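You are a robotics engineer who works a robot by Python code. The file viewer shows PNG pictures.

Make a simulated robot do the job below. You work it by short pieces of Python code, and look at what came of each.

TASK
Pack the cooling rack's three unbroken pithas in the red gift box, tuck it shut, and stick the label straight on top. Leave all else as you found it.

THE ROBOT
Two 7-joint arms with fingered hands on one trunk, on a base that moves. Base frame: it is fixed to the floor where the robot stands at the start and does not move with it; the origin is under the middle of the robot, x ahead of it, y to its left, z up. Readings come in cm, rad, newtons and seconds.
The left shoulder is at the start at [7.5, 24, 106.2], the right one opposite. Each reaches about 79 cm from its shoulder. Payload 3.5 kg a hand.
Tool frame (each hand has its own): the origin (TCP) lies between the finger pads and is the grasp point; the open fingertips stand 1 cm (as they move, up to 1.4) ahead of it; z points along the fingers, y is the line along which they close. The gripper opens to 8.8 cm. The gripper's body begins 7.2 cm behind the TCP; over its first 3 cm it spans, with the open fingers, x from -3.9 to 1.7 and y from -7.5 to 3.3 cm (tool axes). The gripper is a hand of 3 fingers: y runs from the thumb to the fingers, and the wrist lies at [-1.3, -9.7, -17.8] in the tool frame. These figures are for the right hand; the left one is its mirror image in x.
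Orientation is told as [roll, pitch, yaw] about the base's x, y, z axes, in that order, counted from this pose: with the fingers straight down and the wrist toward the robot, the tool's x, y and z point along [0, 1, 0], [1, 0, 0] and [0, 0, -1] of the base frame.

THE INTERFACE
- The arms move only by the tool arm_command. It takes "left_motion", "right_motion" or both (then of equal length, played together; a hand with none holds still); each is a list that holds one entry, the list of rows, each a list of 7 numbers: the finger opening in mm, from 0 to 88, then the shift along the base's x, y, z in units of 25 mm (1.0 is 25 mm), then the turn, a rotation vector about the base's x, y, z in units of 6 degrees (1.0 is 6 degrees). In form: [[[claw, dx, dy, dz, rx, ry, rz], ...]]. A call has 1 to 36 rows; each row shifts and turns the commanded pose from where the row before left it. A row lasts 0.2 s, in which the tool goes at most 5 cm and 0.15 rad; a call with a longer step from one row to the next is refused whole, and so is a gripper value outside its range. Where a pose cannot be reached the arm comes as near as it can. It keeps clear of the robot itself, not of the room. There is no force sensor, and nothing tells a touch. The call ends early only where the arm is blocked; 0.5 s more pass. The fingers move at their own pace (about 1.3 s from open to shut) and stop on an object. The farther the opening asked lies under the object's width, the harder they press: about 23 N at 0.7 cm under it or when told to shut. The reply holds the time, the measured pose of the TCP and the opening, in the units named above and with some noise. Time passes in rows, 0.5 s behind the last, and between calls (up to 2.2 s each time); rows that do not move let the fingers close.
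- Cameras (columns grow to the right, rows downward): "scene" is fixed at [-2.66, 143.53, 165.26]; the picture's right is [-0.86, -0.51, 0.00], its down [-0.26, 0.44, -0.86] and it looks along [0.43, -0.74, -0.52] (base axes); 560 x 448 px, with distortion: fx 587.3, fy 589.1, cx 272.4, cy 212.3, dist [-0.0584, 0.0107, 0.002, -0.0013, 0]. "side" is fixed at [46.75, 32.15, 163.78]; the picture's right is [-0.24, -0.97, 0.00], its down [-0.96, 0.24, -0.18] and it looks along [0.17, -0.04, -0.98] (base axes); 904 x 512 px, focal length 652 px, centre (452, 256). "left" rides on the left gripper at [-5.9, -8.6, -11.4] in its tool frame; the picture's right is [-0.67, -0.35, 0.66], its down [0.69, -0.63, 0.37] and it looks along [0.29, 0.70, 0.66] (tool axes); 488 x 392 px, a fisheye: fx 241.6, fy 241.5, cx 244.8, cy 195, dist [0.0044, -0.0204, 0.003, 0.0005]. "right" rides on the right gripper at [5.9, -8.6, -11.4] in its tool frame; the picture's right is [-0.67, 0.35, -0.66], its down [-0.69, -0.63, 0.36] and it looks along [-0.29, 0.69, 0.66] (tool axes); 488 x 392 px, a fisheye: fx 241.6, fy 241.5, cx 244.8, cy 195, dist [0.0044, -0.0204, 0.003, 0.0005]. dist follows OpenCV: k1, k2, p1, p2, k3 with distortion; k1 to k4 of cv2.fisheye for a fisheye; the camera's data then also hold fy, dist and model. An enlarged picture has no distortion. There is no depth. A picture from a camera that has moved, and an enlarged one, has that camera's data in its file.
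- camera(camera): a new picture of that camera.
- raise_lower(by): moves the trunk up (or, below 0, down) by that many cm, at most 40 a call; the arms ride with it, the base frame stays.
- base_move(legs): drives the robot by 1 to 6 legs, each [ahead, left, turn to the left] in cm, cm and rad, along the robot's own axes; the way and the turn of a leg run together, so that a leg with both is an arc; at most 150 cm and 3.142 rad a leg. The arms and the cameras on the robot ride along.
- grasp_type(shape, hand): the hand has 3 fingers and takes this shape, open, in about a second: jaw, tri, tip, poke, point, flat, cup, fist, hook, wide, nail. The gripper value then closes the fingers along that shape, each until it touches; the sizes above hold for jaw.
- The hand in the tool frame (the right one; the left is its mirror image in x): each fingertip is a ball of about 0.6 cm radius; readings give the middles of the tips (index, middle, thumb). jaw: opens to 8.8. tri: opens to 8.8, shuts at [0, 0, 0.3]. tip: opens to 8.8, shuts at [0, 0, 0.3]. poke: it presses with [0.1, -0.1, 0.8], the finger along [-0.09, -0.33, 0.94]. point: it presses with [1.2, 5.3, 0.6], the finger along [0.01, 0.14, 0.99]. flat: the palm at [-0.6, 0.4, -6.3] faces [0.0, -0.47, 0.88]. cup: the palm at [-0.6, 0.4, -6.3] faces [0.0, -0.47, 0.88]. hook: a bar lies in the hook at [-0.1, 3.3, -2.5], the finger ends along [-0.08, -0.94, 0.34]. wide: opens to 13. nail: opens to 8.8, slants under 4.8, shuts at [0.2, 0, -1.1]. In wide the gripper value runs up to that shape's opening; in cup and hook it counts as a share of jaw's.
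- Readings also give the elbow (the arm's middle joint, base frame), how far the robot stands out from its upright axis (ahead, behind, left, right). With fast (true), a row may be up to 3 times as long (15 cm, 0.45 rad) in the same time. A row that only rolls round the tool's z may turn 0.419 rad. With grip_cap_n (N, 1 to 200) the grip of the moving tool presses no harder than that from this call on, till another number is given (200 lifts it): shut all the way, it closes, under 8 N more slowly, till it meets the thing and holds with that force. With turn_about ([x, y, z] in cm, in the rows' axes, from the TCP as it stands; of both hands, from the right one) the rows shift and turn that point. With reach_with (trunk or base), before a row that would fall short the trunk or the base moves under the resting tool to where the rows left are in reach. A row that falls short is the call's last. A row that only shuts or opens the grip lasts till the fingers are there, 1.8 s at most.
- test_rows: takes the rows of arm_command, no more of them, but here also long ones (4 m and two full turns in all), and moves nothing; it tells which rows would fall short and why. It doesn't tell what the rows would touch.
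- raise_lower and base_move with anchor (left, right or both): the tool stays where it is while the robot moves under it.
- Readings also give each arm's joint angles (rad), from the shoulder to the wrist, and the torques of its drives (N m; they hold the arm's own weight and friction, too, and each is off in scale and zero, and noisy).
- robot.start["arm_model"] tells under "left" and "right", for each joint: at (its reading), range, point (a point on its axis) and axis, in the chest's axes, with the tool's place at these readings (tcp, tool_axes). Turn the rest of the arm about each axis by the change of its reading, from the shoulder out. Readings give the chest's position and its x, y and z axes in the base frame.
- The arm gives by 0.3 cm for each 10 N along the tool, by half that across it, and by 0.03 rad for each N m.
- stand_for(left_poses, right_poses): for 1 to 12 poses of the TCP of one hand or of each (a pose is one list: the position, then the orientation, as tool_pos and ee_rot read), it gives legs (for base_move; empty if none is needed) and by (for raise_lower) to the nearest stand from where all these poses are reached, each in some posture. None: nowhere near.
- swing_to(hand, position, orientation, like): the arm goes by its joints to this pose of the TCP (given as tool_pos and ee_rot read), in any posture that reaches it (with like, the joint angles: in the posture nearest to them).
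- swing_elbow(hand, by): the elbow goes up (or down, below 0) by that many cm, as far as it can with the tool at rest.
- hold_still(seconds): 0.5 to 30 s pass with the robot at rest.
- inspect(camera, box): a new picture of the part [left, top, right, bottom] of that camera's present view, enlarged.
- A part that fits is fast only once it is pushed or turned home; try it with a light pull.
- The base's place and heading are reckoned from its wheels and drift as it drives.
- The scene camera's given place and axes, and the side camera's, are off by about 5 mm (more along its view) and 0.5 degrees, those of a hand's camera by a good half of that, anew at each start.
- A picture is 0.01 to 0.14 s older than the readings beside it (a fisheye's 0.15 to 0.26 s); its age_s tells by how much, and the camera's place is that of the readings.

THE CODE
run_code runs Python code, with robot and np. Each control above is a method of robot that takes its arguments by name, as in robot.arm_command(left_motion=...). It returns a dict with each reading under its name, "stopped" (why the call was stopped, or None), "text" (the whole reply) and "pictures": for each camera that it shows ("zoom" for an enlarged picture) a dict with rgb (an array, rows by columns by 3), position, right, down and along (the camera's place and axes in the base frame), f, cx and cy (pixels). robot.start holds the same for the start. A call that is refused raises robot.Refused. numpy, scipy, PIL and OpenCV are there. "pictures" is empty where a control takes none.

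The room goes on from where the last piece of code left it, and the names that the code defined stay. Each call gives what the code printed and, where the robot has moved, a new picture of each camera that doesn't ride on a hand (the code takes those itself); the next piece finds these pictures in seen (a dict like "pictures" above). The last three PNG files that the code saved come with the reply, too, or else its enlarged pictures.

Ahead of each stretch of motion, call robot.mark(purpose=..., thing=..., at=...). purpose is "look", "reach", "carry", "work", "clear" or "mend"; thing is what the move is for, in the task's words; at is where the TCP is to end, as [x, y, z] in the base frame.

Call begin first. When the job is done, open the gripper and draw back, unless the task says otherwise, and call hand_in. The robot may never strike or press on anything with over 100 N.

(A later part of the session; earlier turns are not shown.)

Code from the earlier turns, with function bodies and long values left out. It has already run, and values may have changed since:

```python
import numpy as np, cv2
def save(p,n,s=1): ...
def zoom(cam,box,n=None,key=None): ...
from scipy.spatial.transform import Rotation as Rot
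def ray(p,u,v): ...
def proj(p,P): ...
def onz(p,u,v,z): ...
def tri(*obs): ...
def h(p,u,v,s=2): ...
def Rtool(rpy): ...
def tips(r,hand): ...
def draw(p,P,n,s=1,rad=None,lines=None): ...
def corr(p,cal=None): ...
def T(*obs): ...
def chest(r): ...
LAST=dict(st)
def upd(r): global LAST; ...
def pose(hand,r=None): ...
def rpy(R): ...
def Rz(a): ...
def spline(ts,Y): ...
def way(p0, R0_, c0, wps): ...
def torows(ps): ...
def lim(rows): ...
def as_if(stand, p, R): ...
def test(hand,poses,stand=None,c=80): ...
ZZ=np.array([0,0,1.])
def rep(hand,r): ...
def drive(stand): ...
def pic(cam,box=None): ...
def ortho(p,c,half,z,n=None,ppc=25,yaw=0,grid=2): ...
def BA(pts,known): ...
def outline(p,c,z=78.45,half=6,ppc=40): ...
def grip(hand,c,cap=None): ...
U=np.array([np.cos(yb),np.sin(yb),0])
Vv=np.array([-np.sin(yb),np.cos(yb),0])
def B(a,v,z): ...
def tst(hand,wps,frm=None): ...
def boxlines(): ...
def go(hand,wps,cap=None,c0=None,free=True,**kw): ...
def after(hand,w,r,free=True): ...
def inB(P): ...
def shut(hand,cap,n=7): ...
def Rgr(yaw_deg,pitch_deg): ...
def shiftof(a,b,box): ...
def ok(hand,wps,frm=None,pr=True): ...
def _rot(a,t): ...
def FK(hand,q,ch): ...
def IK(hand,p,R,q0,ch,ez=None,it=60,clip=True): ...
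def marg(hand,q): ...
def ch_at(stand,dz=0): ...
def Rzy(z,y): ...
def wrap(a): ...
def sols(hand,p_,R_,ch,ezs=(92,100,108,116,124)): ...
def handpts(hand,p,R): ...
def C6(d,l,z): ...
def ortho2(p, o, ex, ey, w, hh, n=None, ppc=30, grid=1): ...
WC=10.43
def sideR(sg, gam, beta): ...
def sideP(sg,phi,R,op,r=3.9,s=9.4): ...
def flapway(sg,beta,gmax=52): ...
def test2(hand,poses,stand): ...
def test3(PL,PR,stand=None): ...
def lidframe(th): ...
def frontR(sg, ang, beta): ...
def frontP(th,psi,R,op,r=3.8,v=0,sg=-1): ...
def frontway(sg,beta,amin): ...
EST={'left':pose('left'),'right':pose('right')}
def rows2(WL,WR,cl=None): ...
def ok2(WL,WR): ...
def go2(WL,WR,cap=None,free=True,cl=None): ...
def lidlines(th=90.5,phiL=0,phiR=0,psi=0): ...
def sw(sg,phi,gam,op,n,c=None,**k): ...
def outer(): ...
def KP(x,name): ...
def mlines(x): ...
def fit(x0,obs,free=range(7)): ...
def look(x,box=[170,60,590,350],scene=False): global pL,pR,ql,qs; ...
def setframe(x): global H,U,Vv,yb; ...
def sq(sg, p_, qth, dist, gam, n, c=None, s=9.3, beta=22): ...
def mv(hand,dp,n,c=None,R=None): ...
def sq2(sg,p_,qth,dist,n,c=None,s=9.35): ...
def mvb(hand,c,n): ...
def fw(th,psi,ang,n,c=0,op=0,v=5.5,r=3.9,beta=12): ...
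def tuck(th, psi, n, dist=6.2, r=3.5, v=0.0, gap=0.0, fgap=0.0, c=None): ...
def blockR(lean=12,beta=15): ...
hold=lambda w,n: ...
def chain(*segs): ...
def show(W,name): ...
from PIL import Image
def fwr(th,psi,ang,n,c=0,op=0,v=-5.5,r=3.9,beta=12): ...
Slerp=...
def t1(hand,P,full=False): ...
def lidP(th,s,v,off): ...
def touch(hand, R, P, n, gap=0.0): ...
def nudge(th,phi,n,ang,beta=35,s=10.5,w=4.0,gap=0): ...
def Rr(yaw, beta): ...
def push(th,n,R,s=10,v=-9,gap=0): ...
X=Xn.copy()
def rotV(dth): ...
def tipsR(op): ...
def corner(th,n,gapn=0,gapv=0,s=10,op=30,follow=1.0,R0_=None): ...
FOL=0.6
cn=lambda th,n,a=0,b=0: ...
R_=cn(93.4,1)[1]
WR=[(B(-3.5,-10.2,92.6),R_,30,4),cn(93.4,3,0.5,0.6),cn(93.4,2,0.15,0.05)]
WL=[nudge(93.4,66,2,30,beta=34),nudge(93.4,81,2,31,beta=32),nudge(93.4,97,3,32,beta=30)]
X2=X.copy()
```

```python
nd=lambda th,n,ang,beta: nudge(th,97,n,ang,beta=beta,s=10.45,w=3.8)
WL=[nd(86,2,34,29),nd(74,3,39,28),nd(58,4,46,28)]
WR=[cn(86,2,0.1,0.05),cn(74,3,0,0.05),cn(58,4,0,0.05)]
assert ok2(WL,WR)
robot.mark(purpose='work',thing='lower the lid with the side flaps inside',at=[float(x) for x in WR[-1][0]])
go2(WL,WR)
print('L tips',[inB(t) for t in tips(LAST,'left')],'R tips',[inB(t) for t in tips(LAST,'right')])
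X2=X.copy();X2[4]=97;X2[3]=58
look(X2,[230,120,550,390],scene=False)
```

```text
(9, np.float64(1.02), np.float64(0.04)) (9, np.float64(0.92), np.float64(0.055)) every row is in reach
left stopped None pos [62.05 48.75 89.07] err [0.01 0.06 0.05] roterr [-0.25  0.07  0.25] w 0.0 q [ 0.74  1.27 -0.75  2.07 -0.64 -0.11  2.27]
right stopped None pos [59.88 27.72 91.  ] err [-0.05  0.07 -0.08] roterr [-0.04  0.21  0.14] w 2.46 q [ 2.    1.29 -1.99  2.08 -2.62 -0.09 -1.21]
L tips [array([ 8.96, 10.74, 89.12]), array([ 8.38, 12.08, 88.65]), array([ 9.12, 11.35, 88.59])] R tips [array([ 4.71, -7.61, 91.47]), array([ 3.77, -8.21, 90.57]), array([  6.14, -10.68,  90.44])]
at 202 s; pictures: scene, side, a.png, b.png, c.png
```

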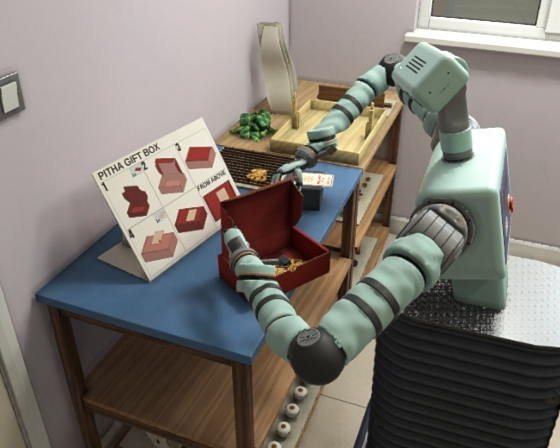

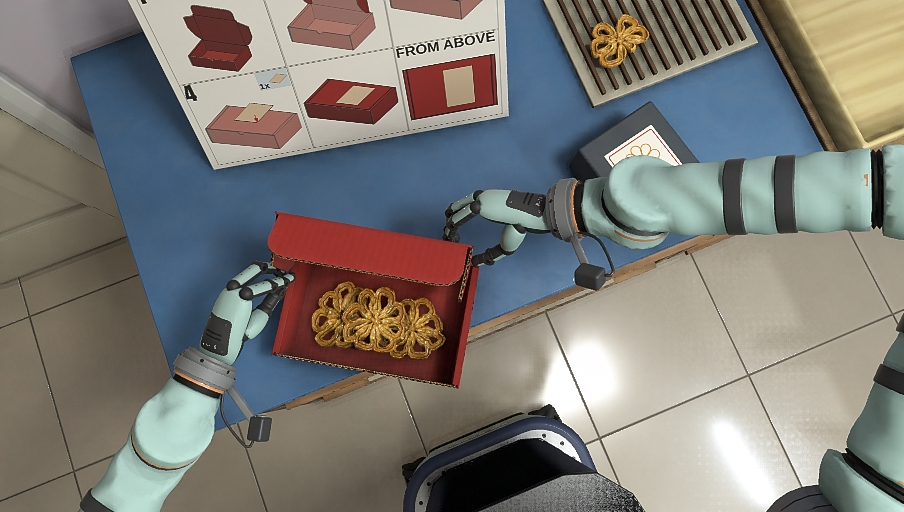

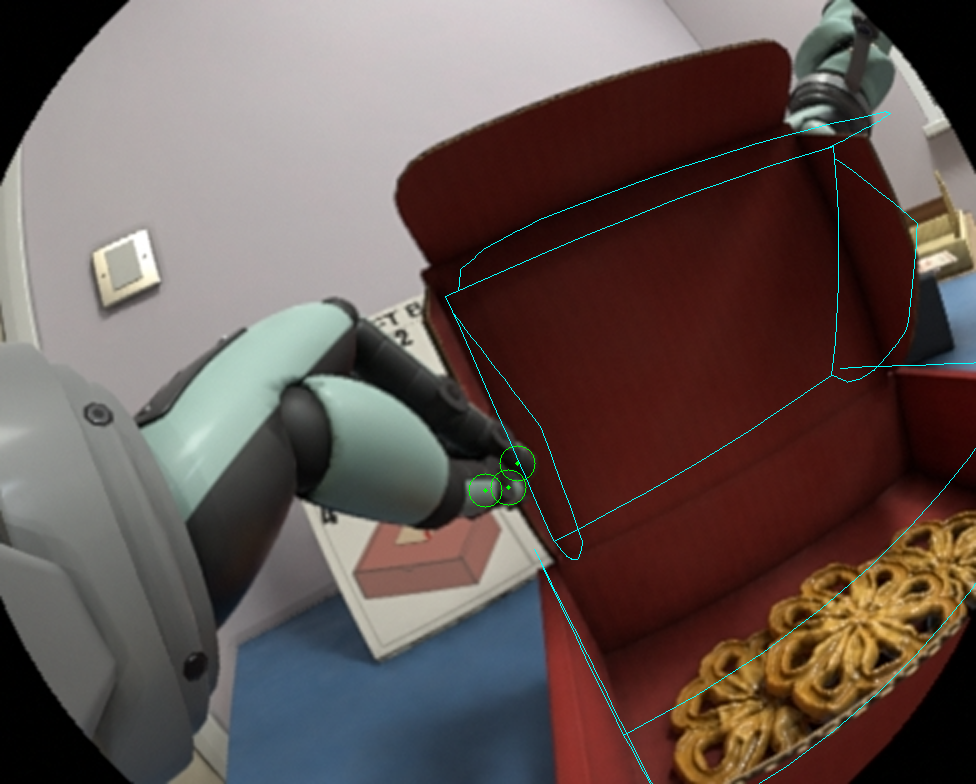

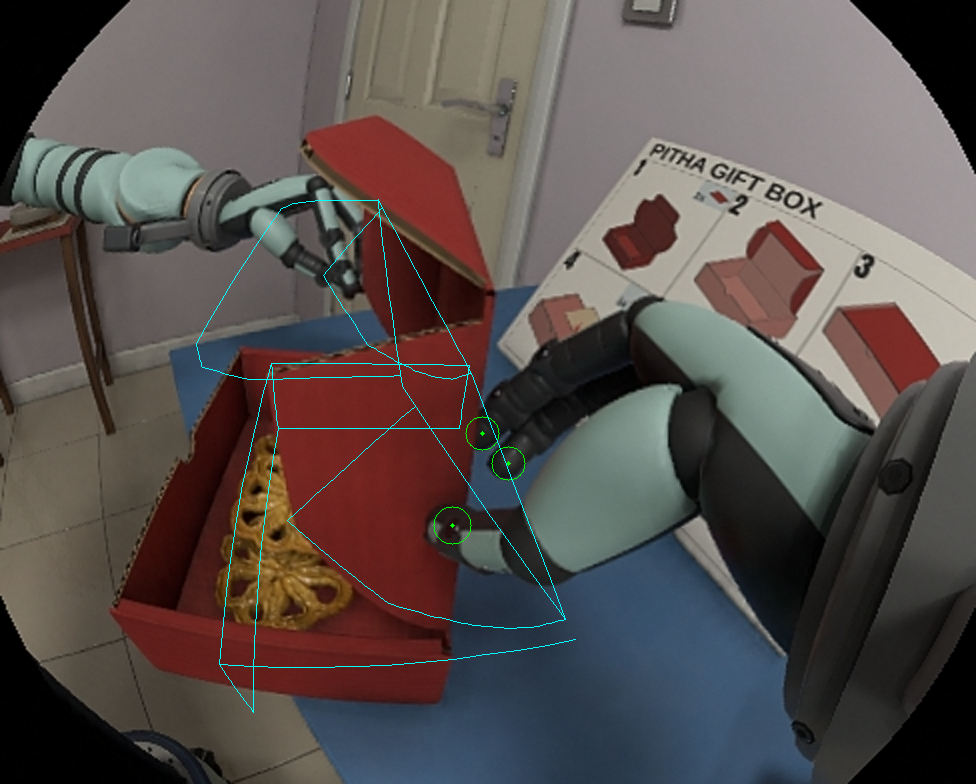

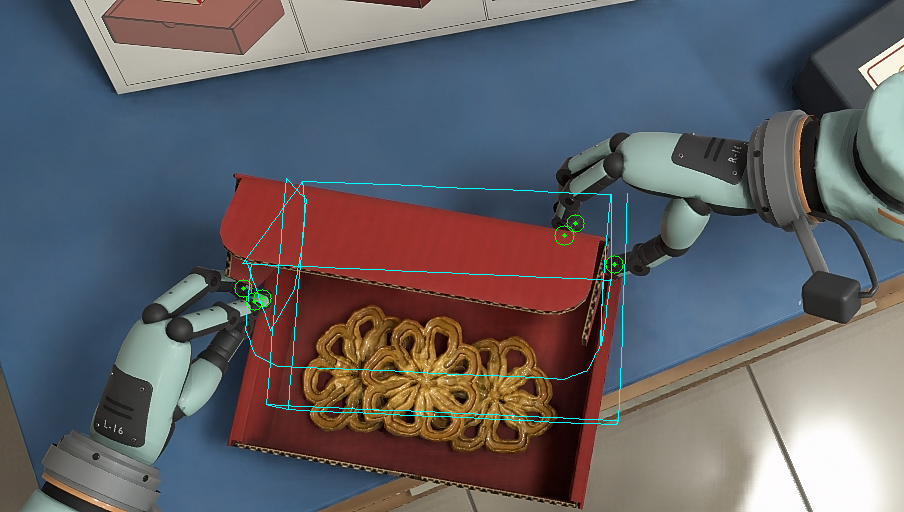

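```python
qa=pic('side',[230,180,520,400]); qb=pic('scene',[200,165,350,325]); pL=pic('left'); pR=pic('right')
Image.fromarray(qa['rgb']).save('a.png');Image.fromarray(qb['rgb']).resize((qb['rgb'].shape[1]*2,qb['rgb'].shape[0]*2),Image.LANCZOS).save('b.png');Image.fromarray(pR['rgb']).resize((976,784),Image.LANCZOS).save('c.png')
```

```text
at 204 s; pictures: a.png, b.png, c.png
```

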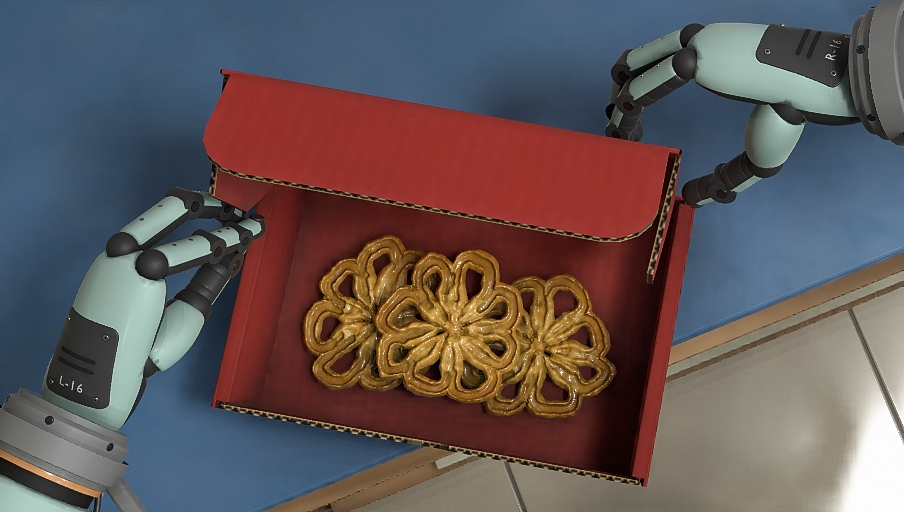

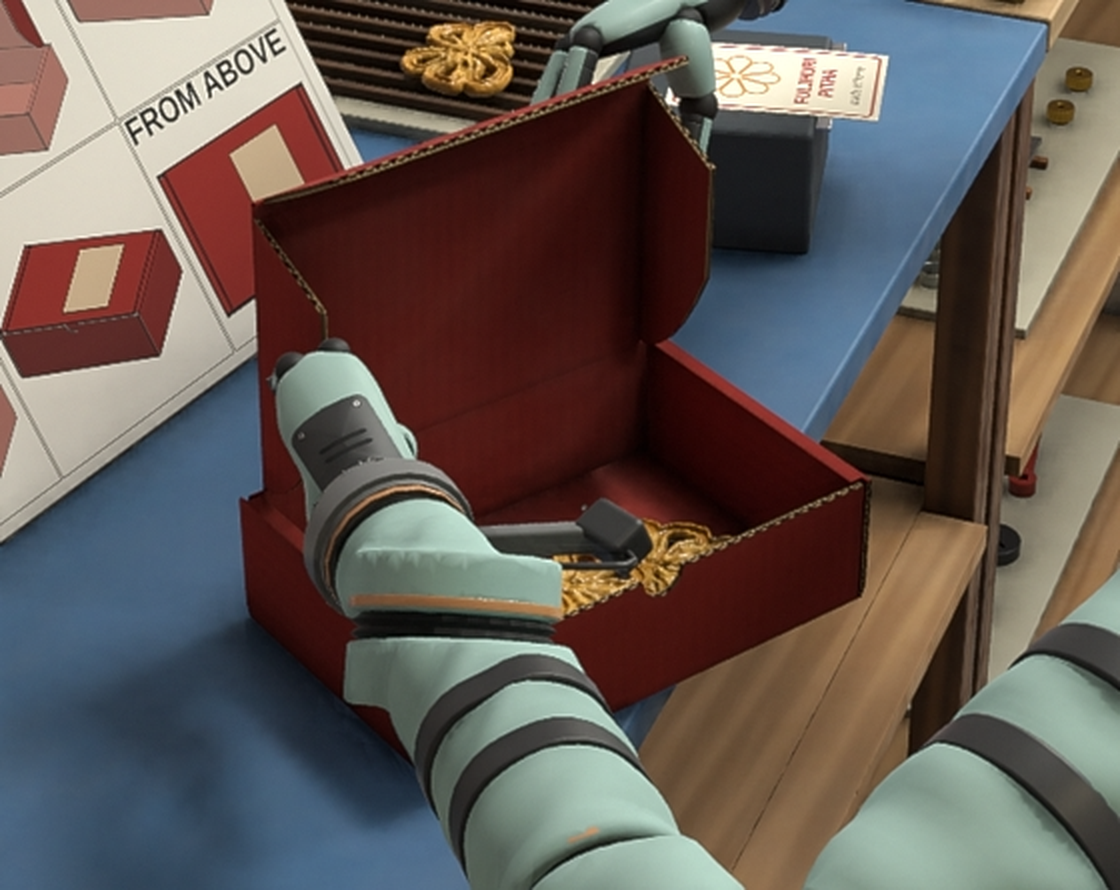

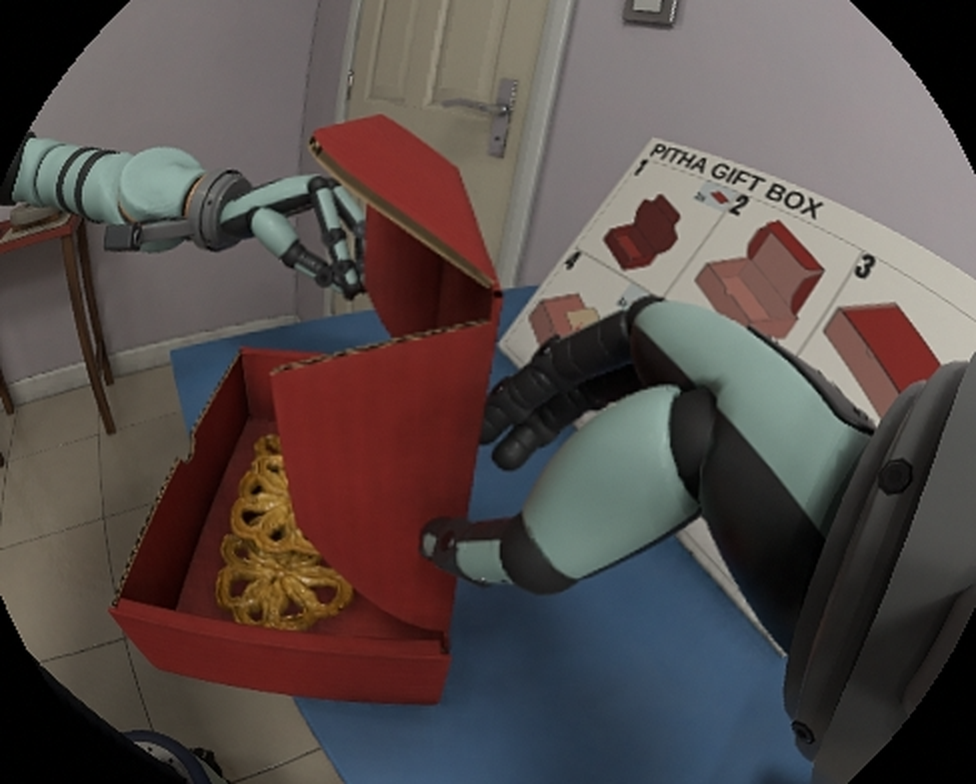

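```python
obs=[((qa,211,407),('box',15.1,11.55,0)),((qa,647,486),('box',15.1,-11.55,0)),((qa,694,202),('box',-0.25,-11.55,0)),
 ((qa,221,71),('lid',14.85,10.6)),((qa,682,151),('lid',14.85,-10.6)),
 ((qb,241/2,499/2),('box',-0.25,11.55,0)),((qb,869/2,481/2),('box',15.1,-11.55,0)),((qb,253/2,204/2),('lid',14.85,10.6)),
 ((qa,213,194),('flap',1,5.37,12.5)),((qa,654,262),('flap',-1,5.37,12.5)),((qb,711/2,165/2),('flap',-1,5.37,12.5)),((qb,324/2,314/2),('flap',1,5.37,12.5)),
 ((qa,430,207),('front',5.65,0)),((pR,110/2,606/2),('box',15.1,-11.55,0)),((pR,451/2,656/2),('box',-0.25,-11.55,0))]
Xn=fit(np.array([63,37,np.radians(-24),92,82,93,60.]),obs)
X=Xn.copy();setframe(X)
e0=np.array([46.8,67]);e1=np.array([60.1,-25.8]);ed=(e1-e0)/np.linalg.norm(e1-e0);en=np.array([-ed[1],ed[0]])
def marg_(P): return float((np.array(P[:2])-e0)@en)
for k in [('box',7.4,0,0),('box',15.1,11.55,0),('box',15.1,-11.55,0),('box',-.25,11.55,0),('box',-.25,-11.55,0)]: print(k,KP(X,k),round(marg_(KP(X,k)),1))
print('L tips',[inB(t) for t in tips(LAST,'left')],'R tips',[inB(t) for t in tips(LAST,'right')])
for h_ in('left','right'):
    p,R=pose(h_); print(h_,inB(p),'z',np.array([-U,Vv,ZZ])@R[:,2],'y',np.array([-U,Vv,ZZ])@R[:,1])
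look(X,[230,160,550,430],scene=True)
```

```text
fit hinge [63.37 36.69] yaw -24.0 lid,L,R,front [89.7 89.2 94.3 60.1] res [0.3  0.1  0.1  0.03 0.08 0.22 0.07 0.06 0.1  0.44 0.19 0.4  0.41 0.09 0.15]
('box', 7.4, 0, 0) [56.61 39.69 82.6 ] 5.8
('box', 15.1, 11.55, 0) [54.26 53.37 82.6 ] 5.5
('box', 15.1, -11.55, 0) [44.88 32.27 82.6 ] -6.8
('box', -0.25, 11.55, 0) [68.29 47.14 82.6 ] 18.5
('box', -0.25, -11.55, 0) [58.91 26.03 82.6 ] 6.2
L tips [array([ 5.93,  9.91, 89.12]), array([ 5.52, 11.32, 88.65]), array([ 6.16, 10.49, 88.59])] R tips [array([-0.67, -7.74, 91.47]), array([-1.67, -8.21, 90.57]), array([  0.36, -10.96,  90.44])]
left [ 6.11 10.49 89.07] z [-0.67 -0.39 -0.63] y [-0.71  0.1   0.69]
right [-0.45 -9.61 91.  ] z [ 0.49  0.41 -0.77] y [-0.42  0.88  0.2 ]
at 207 s; pictures: a.png, b.png, c.png
```

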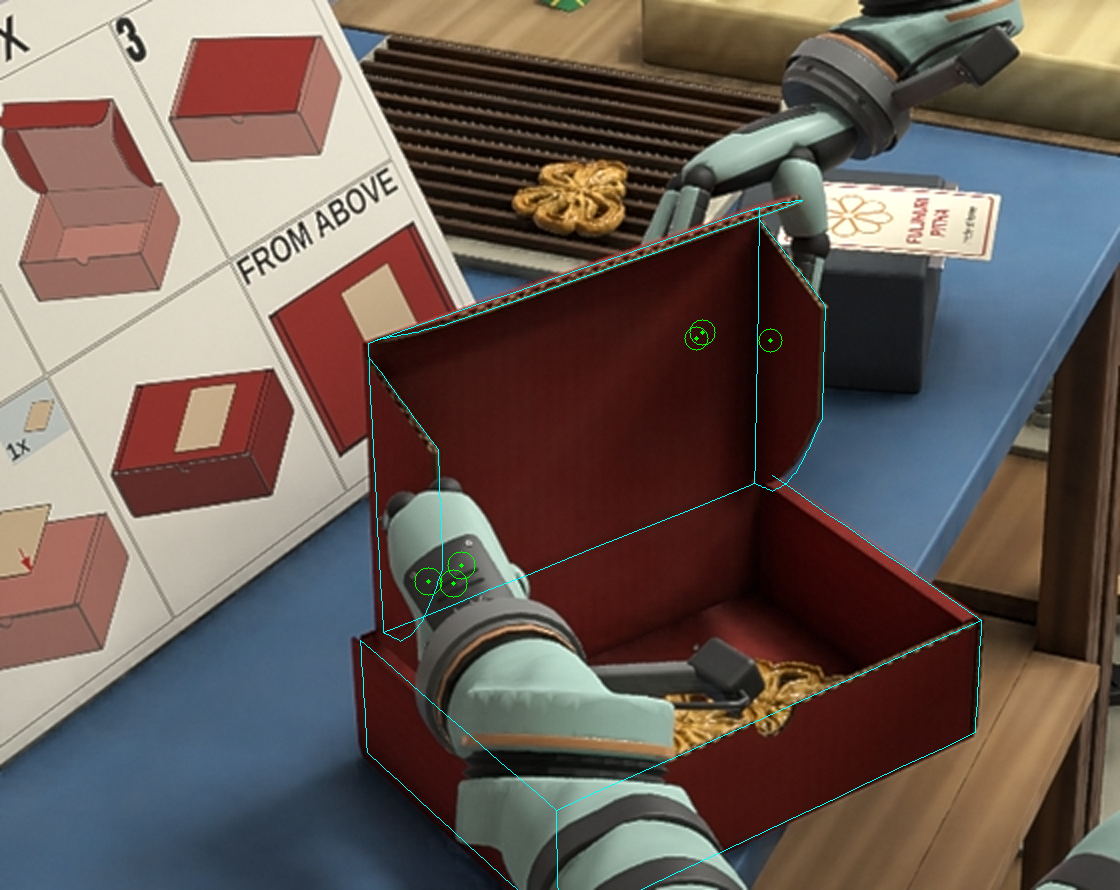

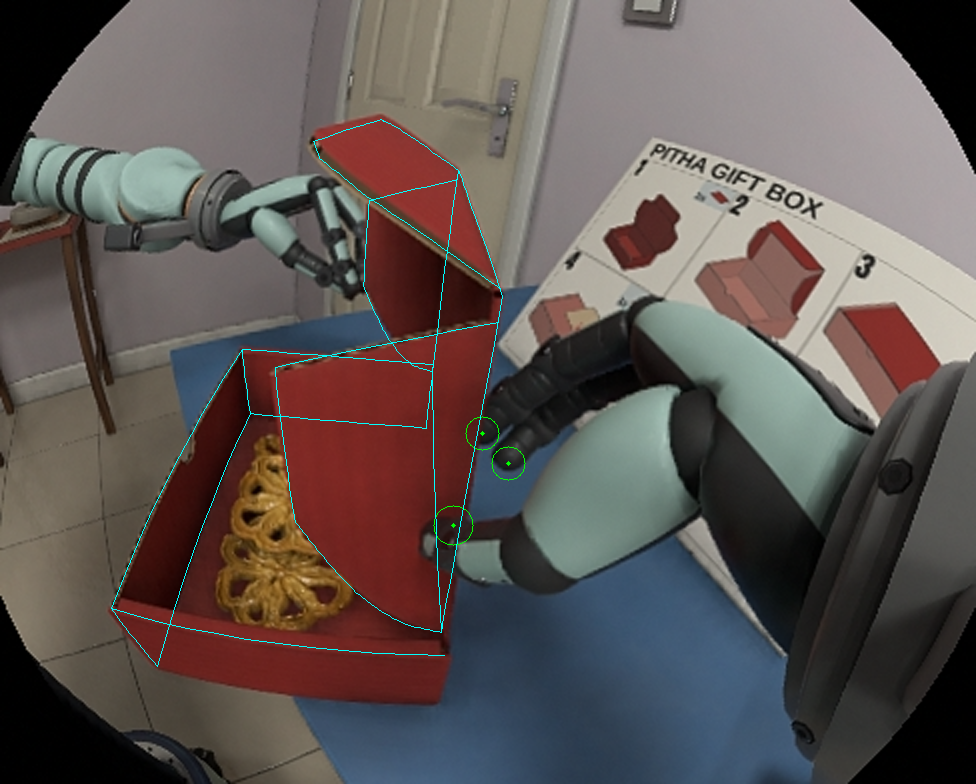

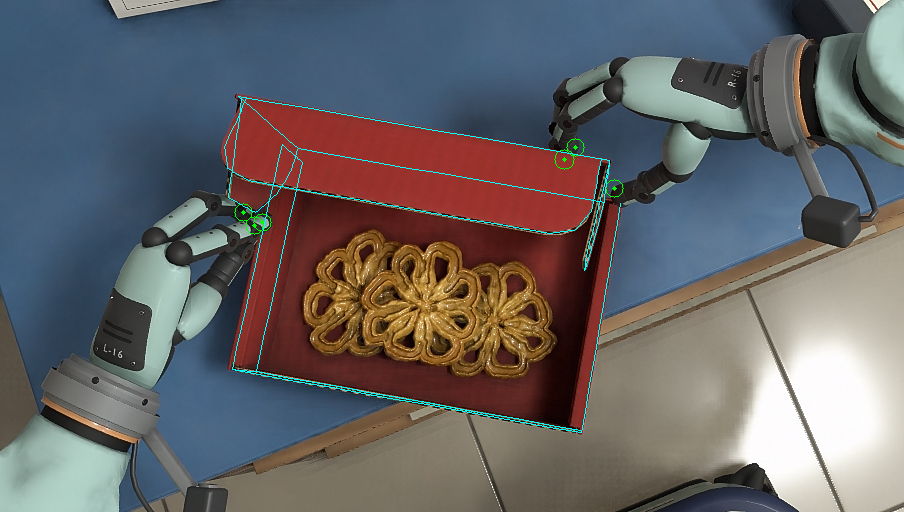

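```python
Xcur=X.copy()
Xgoal=np.array([70.6,35.6,np.radians(6.0),90,85,94,60.])
def Rwall(pitch,lean):
    p=np.radians(pitch); l=np.radians(lean)
    z0=U*np.sin(p)-ZZ*np.cos(p)
    return Rzy(z0*np.cos(l)+Vv*np.sin(l),Vv*np.cos(l)-z0*np.sin(l))
def wallp(pitch,lean,a=10.6,z=81.3,up=0,c=28,n=3):
    R=Rwall(pitch,lean)
    return (B(a,-11.07,z)-R[:,2]*(0.3+up),R,c,n)
def Xi(f): 
    x=Xcur+(Xgoal-Xcur)*f; return x
pr,Rr0=pose('right')
for pitch,lean in [(40,15),(30,15),(20,15),(10,15),(0,15),(40,25),(30,25)]:
    setframe(Xcur)
    Rw=Rwall(pitch,lean); sl=Slerp([0,1],Rot.from_matrix([Rr0,Rw]))
    W=[(B(-1.2,-11.5,91.5),Rr0),(B(1,-16,91),sl(0.25).as_matrix()),(B(9,-15,88),sl(0.7).as_matrix()),wallp(pitch,lean,up=4.5),wallp(pitch,lean)]
    for f in (0.5,1):
        setframe(Xi(f)); W.append(wallp(pitch,lean))
    Rb=Rr(80,78)
    W+=[wallp(pitch,lean,up=4),(B(6,-17,88),Rr(85,85)),(B(-3,-11,87),Rb),(touch('right',Rb,B(-0.25,0,81),U),Rb)]
    print(pitch,lean,t1('right',W)[:190])
setframe(Xcur)
```

```text
40 15 right hand would fall short: row 3, 4, 5, 6, 7 (row 3: joint 4, 5 at its end (1 is at the shoulder); short by 5.3 cm and 0.367 rad; another posture of the arm reaches the last pose; with rea
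30 15 right hand would fall short: row 3, 4, 5, 6 (row 3: joint 4, 5 at its end (1 is at the shoulder); short by 4.5 cm and 0.279 rad; another posture of the arm reaches the last pose; with reach_
20 15 right hand would fall short: row 3, 4, 5, 6 (row 3: joint 4, 5 at its end (1 is at the shoulder); short by 3.6 cm and 0.192 rad; another posture of the arm reaches the last pose; with reach_
10 15 right hand would fall short: row 3, 4, 5 (row 3: joint 4, 5 at its end (1 is at the shoulder); short by 2.3 cm and 0.105 rad; another posture of the arm reaches the last pose; with reach_wit
0 15 right hand would fall short: row 3, 4 (row 3: joint 4, 5 at its end (1 is at the shoulder); short by 0.9 cm and 0.035 rad; another posture of the arm reaches the last pose; with reach_with t
40 25 right hand would fall short: row 3, 4, 5, 6, 7 (row 3: joint 4, 5 at its end (1 is at the shoulder); short by 5.4 cm and 0.384 rad; another posture of the arm reaches the last pose; with rea
30 25 right hand would fall short: row 3, 4, 5, 6 (row 3: joint 4, 5 at its end (1 is at the shoulder); short by 4.8 cm and 0.314 rad; another posture of the arm reaches the last pose; with reach_
at 209 s; pictures: scene, side
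```

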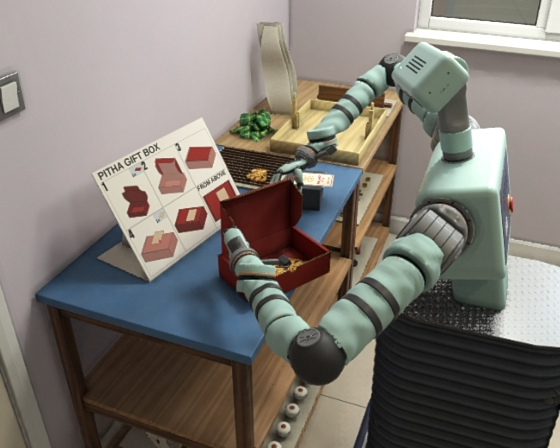

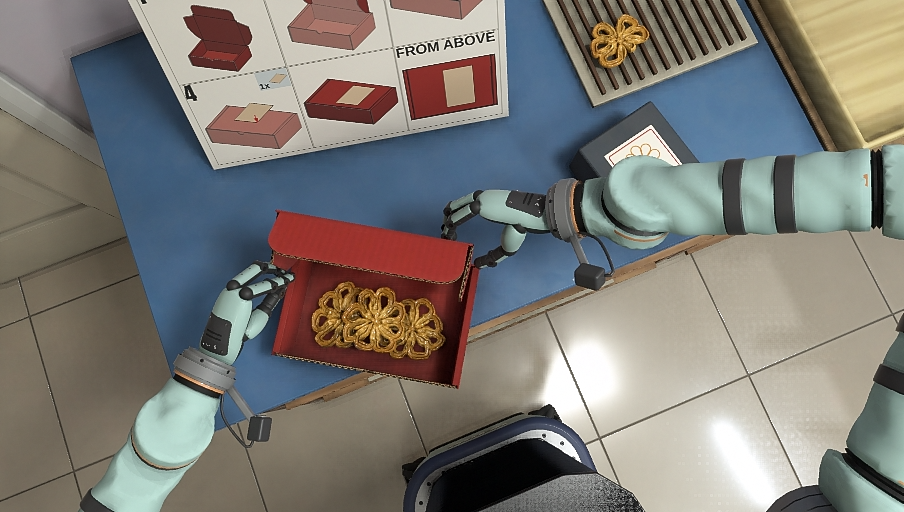

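```python
def rightchain(pitch,lean,a,p2=40,l2=15):
    setframe(Xcur)
    Rw=Rwall(pitch,lean); sl=Slerp([0,1],Rot.from_matrix([Rr0,Rw]))
    W=[(B(-1.2,-11.5,91.5),Rr0),(B(1,-16,91),sl(0.25).as_matrix()),(B(a-1,-15,88),sl(0.7).as_matrix()),wallp(pitch,lean,a=a,up=4.0),wallp(pitch,lean,a=a)]
    for f in (0.5,1):
        setframe(Xi(f)); W.append(wallp(pitch,lean,a=a))
    Rb=Rr(80,78)
    W+=[wallp(p2,l2),wallp(p2,l2,up=4),(B(6,-17,88),Rr(85,85)),(B(-3,-11,87),Rb),(touch('right',Rb,B(-0.25,0,81),U),Rb)]
    setframe(Xcur)
    return W
for pitch,lean,a in [(0,15,8.5),(5,15,8.5),(0,5,8.5),(5,5,8.5),(10,0,8.5),(0,25,8.5),(-5,15,9)]:
    print(pitch,lean,a,t1('right',rightchain(pitch,lean,a))[:190])
ch=chest(LAST)
setframe(Xgoal); w=wallp(40,15); sols('right',w[0],w[1],ch,ezs=(92,100,108,116)); setframe(Xcur)
w=wallp(0,15,a=8.5); sols('right',w[0],w[1],ch,ezs=(92,100,108,116)); print(LAST['right_elbow'],LAST['right_joint angles'])
```

```text
0 15 8.5 every row is in reach
5 15 8.5 right hand would fall short: row 5 (row 5: joint 5 at its end (1 is at the shoulder); short by 1.5 cm and 0.0 rad; another posture of the arm reaches the last pose; with reach_with the robot
0 5 8.5 every row is in reach
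5 5 8.5 every row is in reach
10 0 8.5 every row is in reach
0 25 8.5 every row is in reach
-5 15 9 every row is in reach
   ez92 q1-4 [ 0.69  1.05 -0.64  2.14] A [-2.13  0.69  2.03] m0.37 | B [ 1.37 -0.69 -0.75] m0.37
   ez100 q1-4 [ 1.01  1.26 -1.08  2.15] A [-2.19  0.35  2.45] m0.36 | B [ 1.12 -0.35 -0.51] m0.36
   ez108 q1-4 [ 1.52  1.31 -1.71  2.16] A [ 2.81  0.17 -2.31] m0.05 | B [-0.25 -0.17  0.91] m0.35
   ez116 q1-4 [ 2.03  1.14 -2.36  2.14] A [ 1.86  0.51 -1.35] m0.20 | B [-1.02 -0.51  2.06] m0.20
   ez92 q1-4 [ 0.91  0.93 -0.91  2.37] A [-2.77  1.12 -2.9 ] m0.10 | B [ 0.98 -1.12  0.85] m0.14
   ez100 q1-4 [ 1.24  1.07 -1.29  2.38] A [-2.84  0.9  -2.49] m0.02 | B [ 0.78 -0.9   1.12] m0.13
   ez108 q1-4 [ 1.64  1.09 -1.73  2.38] A [-3.06  0.75 -2.  ] m-0.20 | B [ 0.47 -0.75  1.53] m0.13
   ez116 q1-4 [ 2.04  0.96 -2.18  2.37] A [ 2.83  0.72 -1.38] m0.03 | B [ 0.06 -0.72  2.13] m0.14
[47.19, -11.86, 116.64] [2.0, 1.29, -1.991, 2.08, -2.621, -0.086, -1.213]
at 212 s; pictures: scene, side
```

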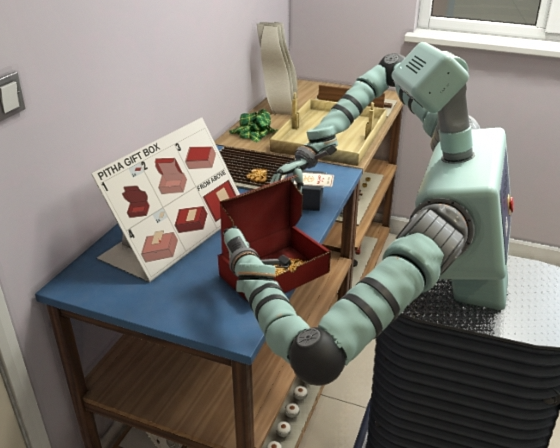

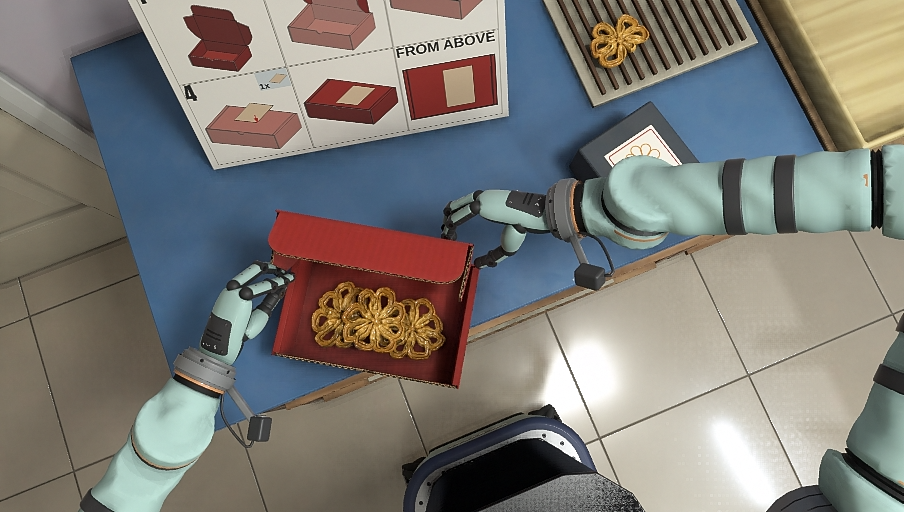

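```python
def tipsL(op): return tipsR(op)*np.array([-1,1,1])
def Rl(th,yaw,beta):
    d,nn=lidframe(th); g=np.radians(yaw); b=np.radians(beta)
    y=nn*np.cos(g)-Vv*np.sin(g); zl=-Vv*np.cos(g)-nn*np.sin(g)
    return Rzy(zl*np.cos(b)-d*np.sin(b),y)
def cornerL(th,n,phi=95,gapn=0,gapv=0,s=11.3,op=50,yaw=38,beta=50,follow=0.7):
    R=Rl(90-(90-th)*follow,yaw,beta); d,nn=lidframe(th); T_=tipsL(op)@R.T
    off=0.73+gapn-min(T_[0]@nn,T_[1]@nn); w=-(off+T_[2]@nn)
    v=WC+w/np.tan(np.radians(phi))+0.73+gapv-T_[2]@Vv
    cornerL.i=(w,s+T_[2]@d,[(round(s+t@d,1),round(v+t@Vv,1),round(off+t@nn,1)) for t in T_[:2]])
    return (lidP(th,s,v,off),R,op,n)
def pinL(th,R,op,s,v,n,gap=0):
    d,nn=lidframe(th); T_=tipsL(op)@R.T
    off=0.73+gap-min(T_[0]@nn,T_[1]@nn); m=(T_[0]+T_[1])/2
    P=lidP(th,s-m@d,v-m@Vv,off)
    t=P+T_[2]-lidP(th,0,0,0); pinL.t=np.array([t@d,t@Vv,t@nn])
    return (P,R,op,n)
def lidR(th,yd,yv,yn,zd=0,zv=0):
    d,nn=lidframe(th); y=d*yd+Vv*yv+nn*yn; y/=np.linalg.norm(y); z=-nn+d*zd+Vv*zv; z=z-y*(z@y); return Rzy(z,y)
setframe(Xgoal)
def leftchain():
    W=[cornerL(90,4,phi=80,gapn=1,gapv=1),cornerL(90,3),cornerL(70,3),cornerL(47,4)]
    print(cornerL.i)
    w=pinL(47,lidR(47,-0.55,-0.75,0.35,zd=-0.3,zv=-0.1),74,11.8,6,5); print(pinL.t); W.append(w)
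    w=pinL(47,lidR(47,-0.9,-0.25,0.35,zd=-0.4),72,12,3.5,4); print(pinL.t); W.append(w)
    v=1
    W+=[tuck(47,62,4,v=v),tuck(37,78,3,v=v),tuck(30,100,3,v=v),tuck(25,108,2,v=v),tuck(17,104,2,v=v)]
    return W
LC=leftchain(); show(LC,'LC')
setframe(Xcur)
pl,Rl0=pose('left')
W=[(pl-U*1.5+Vv*2.5,Rl0),(B(6,17,92),Rl0)]+LC
print('A',t1('left',W,True))
def wallL(pitch,lean,a=9.5,z=81.3,up=0,c=28,n=3):
    p=np.radians(pitch); l=np.radians(lean); z0=U*np.sin(p)-ZZ*np.cos(p)
    R=Rzy(z0*np.cos(l)-Vv*np.sin(l),-Vv*np.cos(l)-z0*np.sin(l))
    return (B(a,11.07,z)-R[:,2]*(0.3+up),R,c,n)
for pitch in (10,25,40):
    setframe(Xcur);W=[(pl-U*1.5+Vv*2.5,Rl0),wallL(pitch,10,up=5),wallL(pitch,10)]
    setframe(Xgoal);W+=[wallL(pitch,10),wallL(pitch,10,up=5)]+LC
    print('B',pitch,t1('left',W))
setframe(Xgoal)
Rb=Rr(80,78);w=wallp(40,15)
W=[(pr+np.array([0,-3,1]),Rr0),(B(8,-17,91),Slerp([0,1],Rot.from_matrix([Rr0,w[1]]))(0.5).as_matrix()),wallp(40,15,up=4),w,wallp(40,15,up=4),(B(6,-17,88),Rr(85,85)),(B(-3,-11,87),Rb),(touch('right',Rb,B(-0.25,0,81),U),Rb)]
print('B right',t1('right',W))
setframe(Xcur)
```

```text
(np.float64(3.8542320328813817), np.float64(11.729108844698981), [(np.float64(10.9), np.float64(6.8), np.float64(0.7)), (np.float64(9.9), np.float64(7.5), np.float64(1.2))])
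[16.8  12.34 -2.18]
[19.68  5.34 -2.13]
LC
   [ 0.06 10.88 93.9 ] z [-0.34 -0.55 -0.77] y [ 0.85 -0.53  0.  ] (50, 4)
   [ 1.06  9.02 93.9 ] z [-0.34 -0.55 -0.77] y [ 0.85 -0.53  0.  ] (50, 3)
   [ 4.85  9.02 92.79] z [-0.14 -0.52 -0.84] y [ 0.82 -0.53  0.19] (50, 3)
   [ 8.4   9.03 90.03] z [ 0.09 -0.5  -0.86] y [ 0.74 -0.54  0.4 ] (50, 4)
   [ 9.9   9.1  92.88] z [-0.42 -0.22 -0.88] y [ 0.71 -0.68 -0.16] (74, 5)
   [10.9   4.32 93.97] z [-0.43 -0.04 -0.9 ] y [ 0.89 -0.16 -0.42] (72, 4)
   [10.41  1.   92.85] z [-0.22 -0.02 -0.97] y [ 0.97  0.1  -0.22] (50.0, 4)
   [11.69  1.   90.25] z [ 0.05  0.01 -1.  ] y [0.99 0.1  0.05] (50.0, 3)
   [11.6   1.   88.01] z [ 0.24  0.02 -0.97] y [0.97 0.1  0.24] (50.0, 3)
   [11.56  1.   86.76] z [ 0.32  0.03 -0.95] y [0.94 0.1  0.32] (50.0, 2)
   [12.27  1.   85.15] z [ 0.45  0.05 -0.89] y [0.89 0.09 0.45] (50.0, 2)
A every row is in reach
B 10 left hand would fall short: row 11, 12, 13, 14, 15, 16 (row 11: joint 3, 7 at its end (1 is at the shoulder); short by 1.1 cm and 0.157 rad; another posture of the arm reaches the last pose; with reac
B 25 every row is in reach
B 40 every row is in reach
B right every row is in reach
at 214 s; pictures: scene, side
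```

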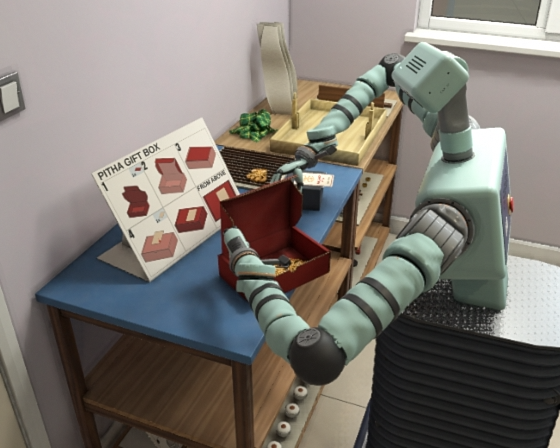

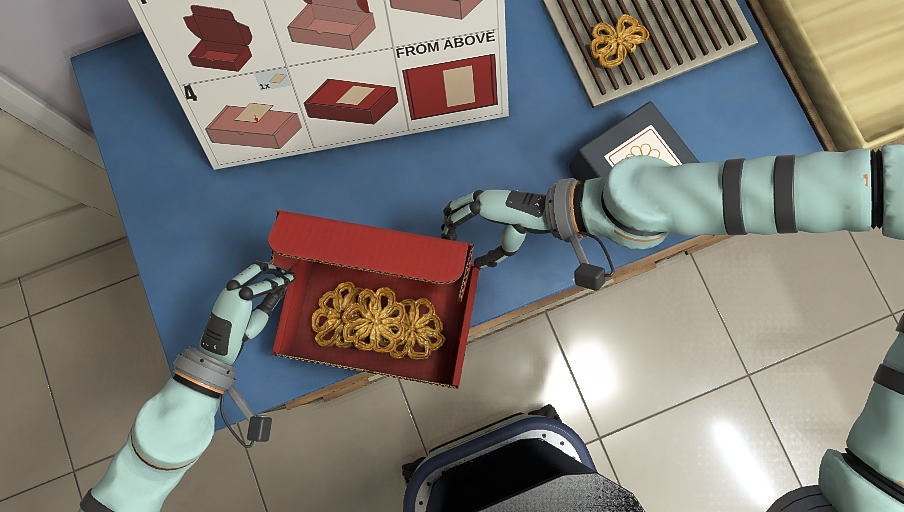

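```python
setframe(Xgoal); Rwg=Rwall(40,15); Pwait=B(9,-18,90.5)
setframe(Xcur)
pl,Rl0=EST['left']; pr,Rr0=EST['right']
wt=wallL(35,10,a=9.7,up=4.5)
sl=Slerp([0,1],Rot.from_matrix([Rl0,wt[1]])); sr=Slerp([0,1],Rot.from_matrix([Rr0,Rwg]))
WL=[(pl-U*1.6+Vv*1.8,Rl0,0,3),(B(10.5,13,88.3),sl(0.4).as_matrix(),14,6),(wt[0],wt[1],30,9)]
WR=[(pr+U*1.0-Vv*1.3+ZZ*0.3,Rr0,30,3),(B(-4.5,-15,91),sr(0.15).as_matrix(),30,6),(Pwait,sr(0.6).as_matrix(),30,9)]
assert ok2(WL,WR)
robot.mark(purpose='mend',thing='left wall of the gift box',at=[float(x) for x in wallL(35,10,a=9.7)[0]])
go2(WL,WR,cap=15)
print('L tips',[inB(t) for t in tips(LAST,'left')])
look(X,[230,160,550,430],scene=False)
```

```text
(18, np.float64(1.04), np.float64(0.144)) (18, np.float64(0.93), np.float64(0.104)) every row is in reach
left stopped None pos [56.78 52.5  85.24] err [-0.08 -0.11  0.07] roterr [ 0.26 -0.21 -0.23] w 2.83 q [ 0.89  1.23 -0.64  1.8  -1.3   1.29  0.83]
right stopped None pos [63.49 16.71 90.37] err [-0.04 -0.05 -0.13] roterr [ 0.07 -0.15 -0.29] w 3.1 q [ 2.14  1.51 -2.22  2.06 -2.77 -0.3  -1.98]
L tips [array([12.9 ,  9.65, 85.03]), array([11.65,  9.61, 85.79]), array([12.04, 13.78, 84.76])]
at 220 s; pictures: scene, side, a.png, b.png, c.png
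```

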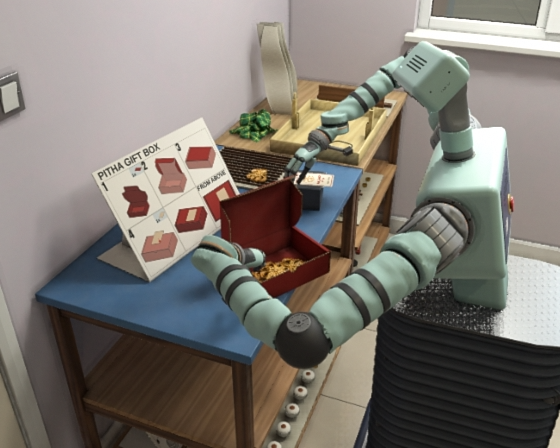

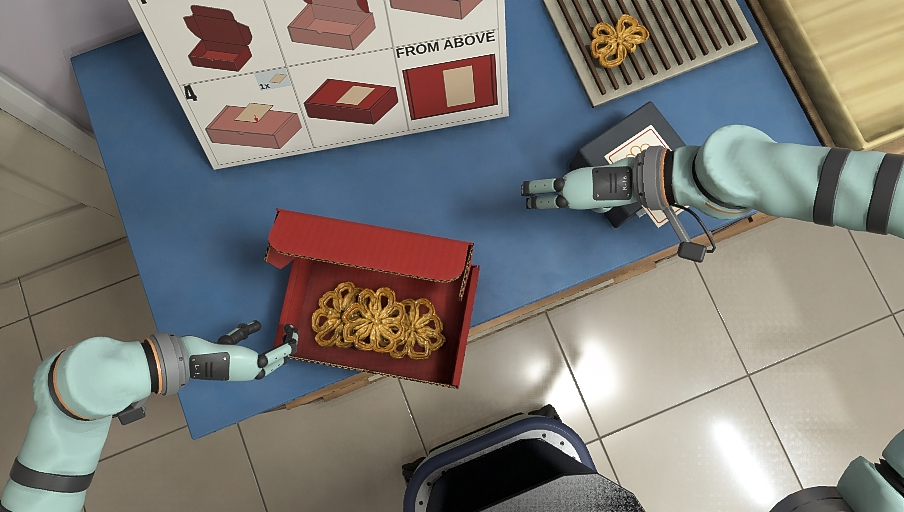

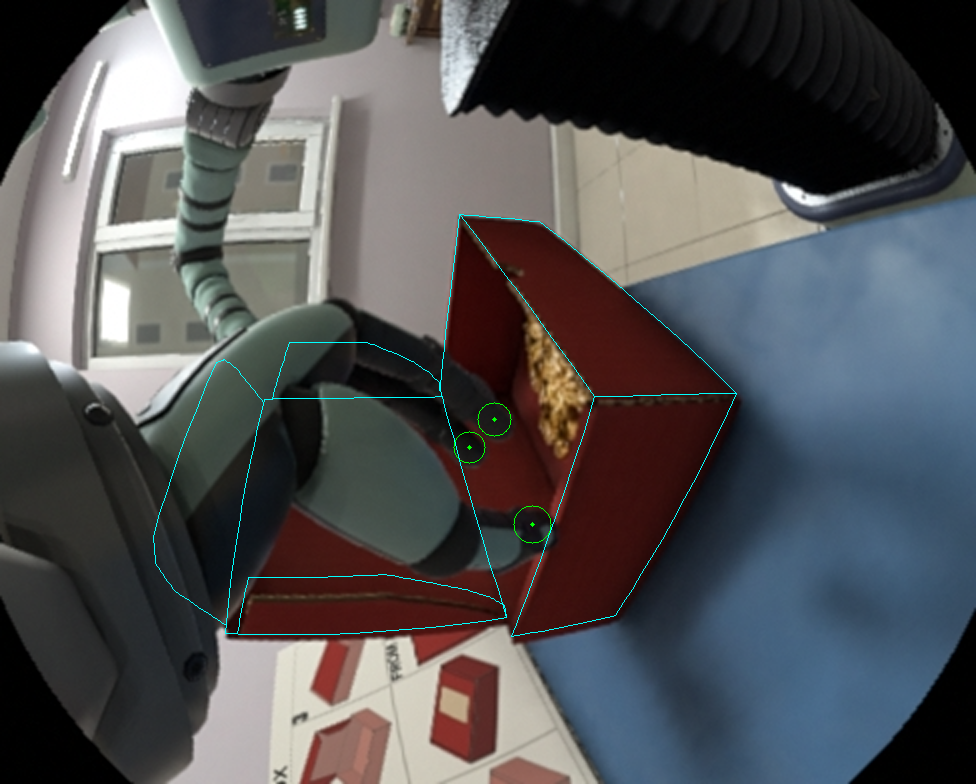

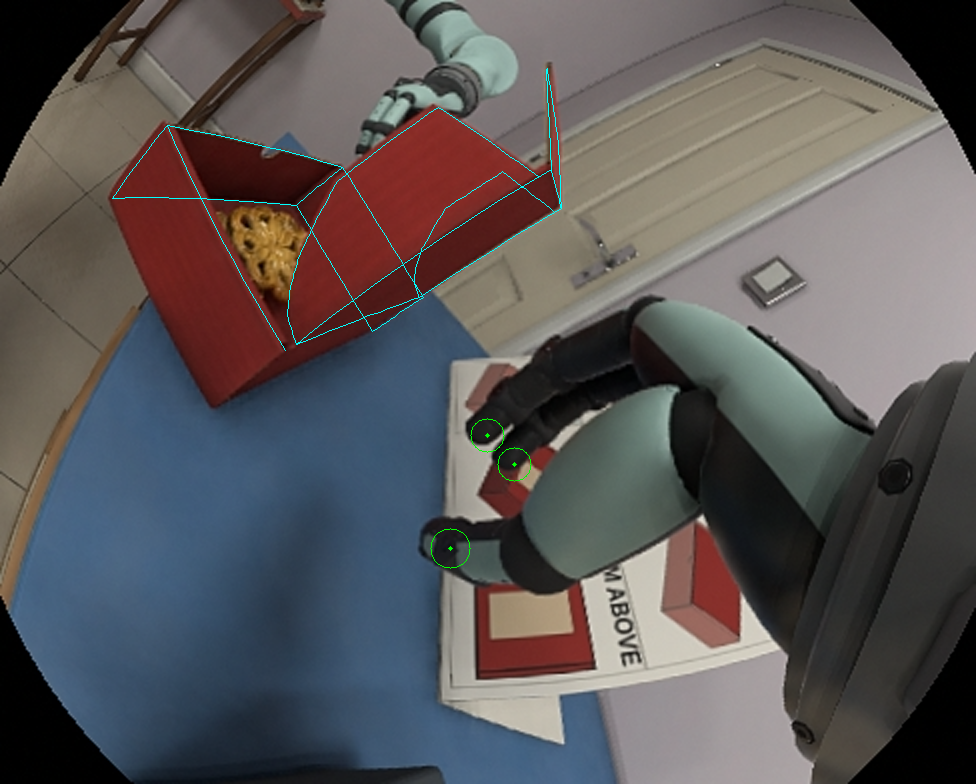

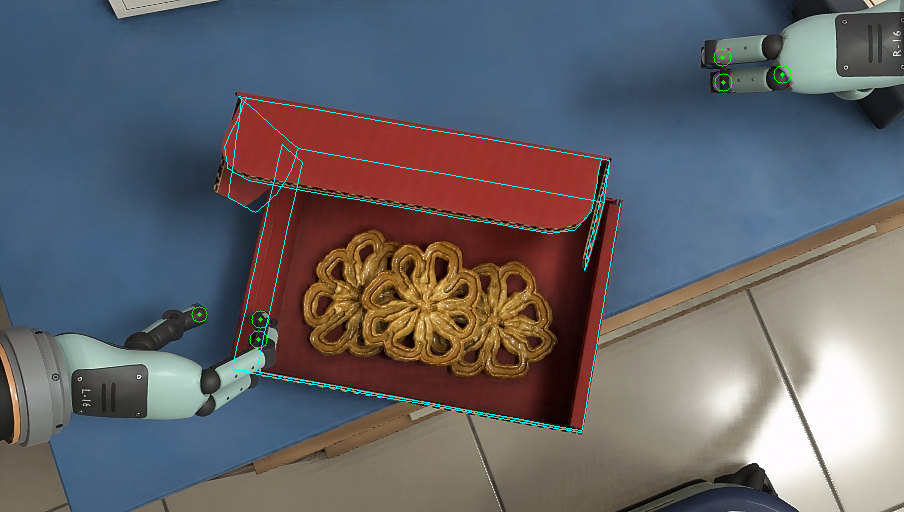

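```python
wt=wallL(35,10,a=9.7,c=26,n=5)
assert ok('left',[wt])
go('left',[wt],cap=15)
print('L tips',[inB(t) for t in tips(LAST,'left')])
shut('left',15,n=5)
print('L tips',[inB(t) for t in tips(LAST,'left')])
look(X,[230,160,550,430],scene=False)
```

```text
(5, np.float64(1.34), np.float64(0.001)) every row is in reach
left stopped None pos [58.92 50.74 81.5 ] err [ 0.05 -0.12 -0.04] roterr [ 0.16 -0.15 -0.12] w 2.57 q [ 0.92  1.12 -0.72  1.7  -1.35  1.26  0.81]
L tips [array([10.22,  9.13, 81.2 ]), array([ 8.91,  9.11, 81.94]), array([ 9.38, 12.98, 81.02])]
shut 223.3 None 0.41 [[-0.62, 0.56, 0.27], [1.05, 0.61, 0.31], [-0.02, -1.07, 0.18]] [58.91, 50.86, 81.55]
L tips [array([10.24, 10.54, 81.05]), array([ 8.86, 10.48, 81.99]), array([ 9.64, 12.16, 81.25])]
at 223 s; pictures: scene, side, a.png, b.png, c.png
```

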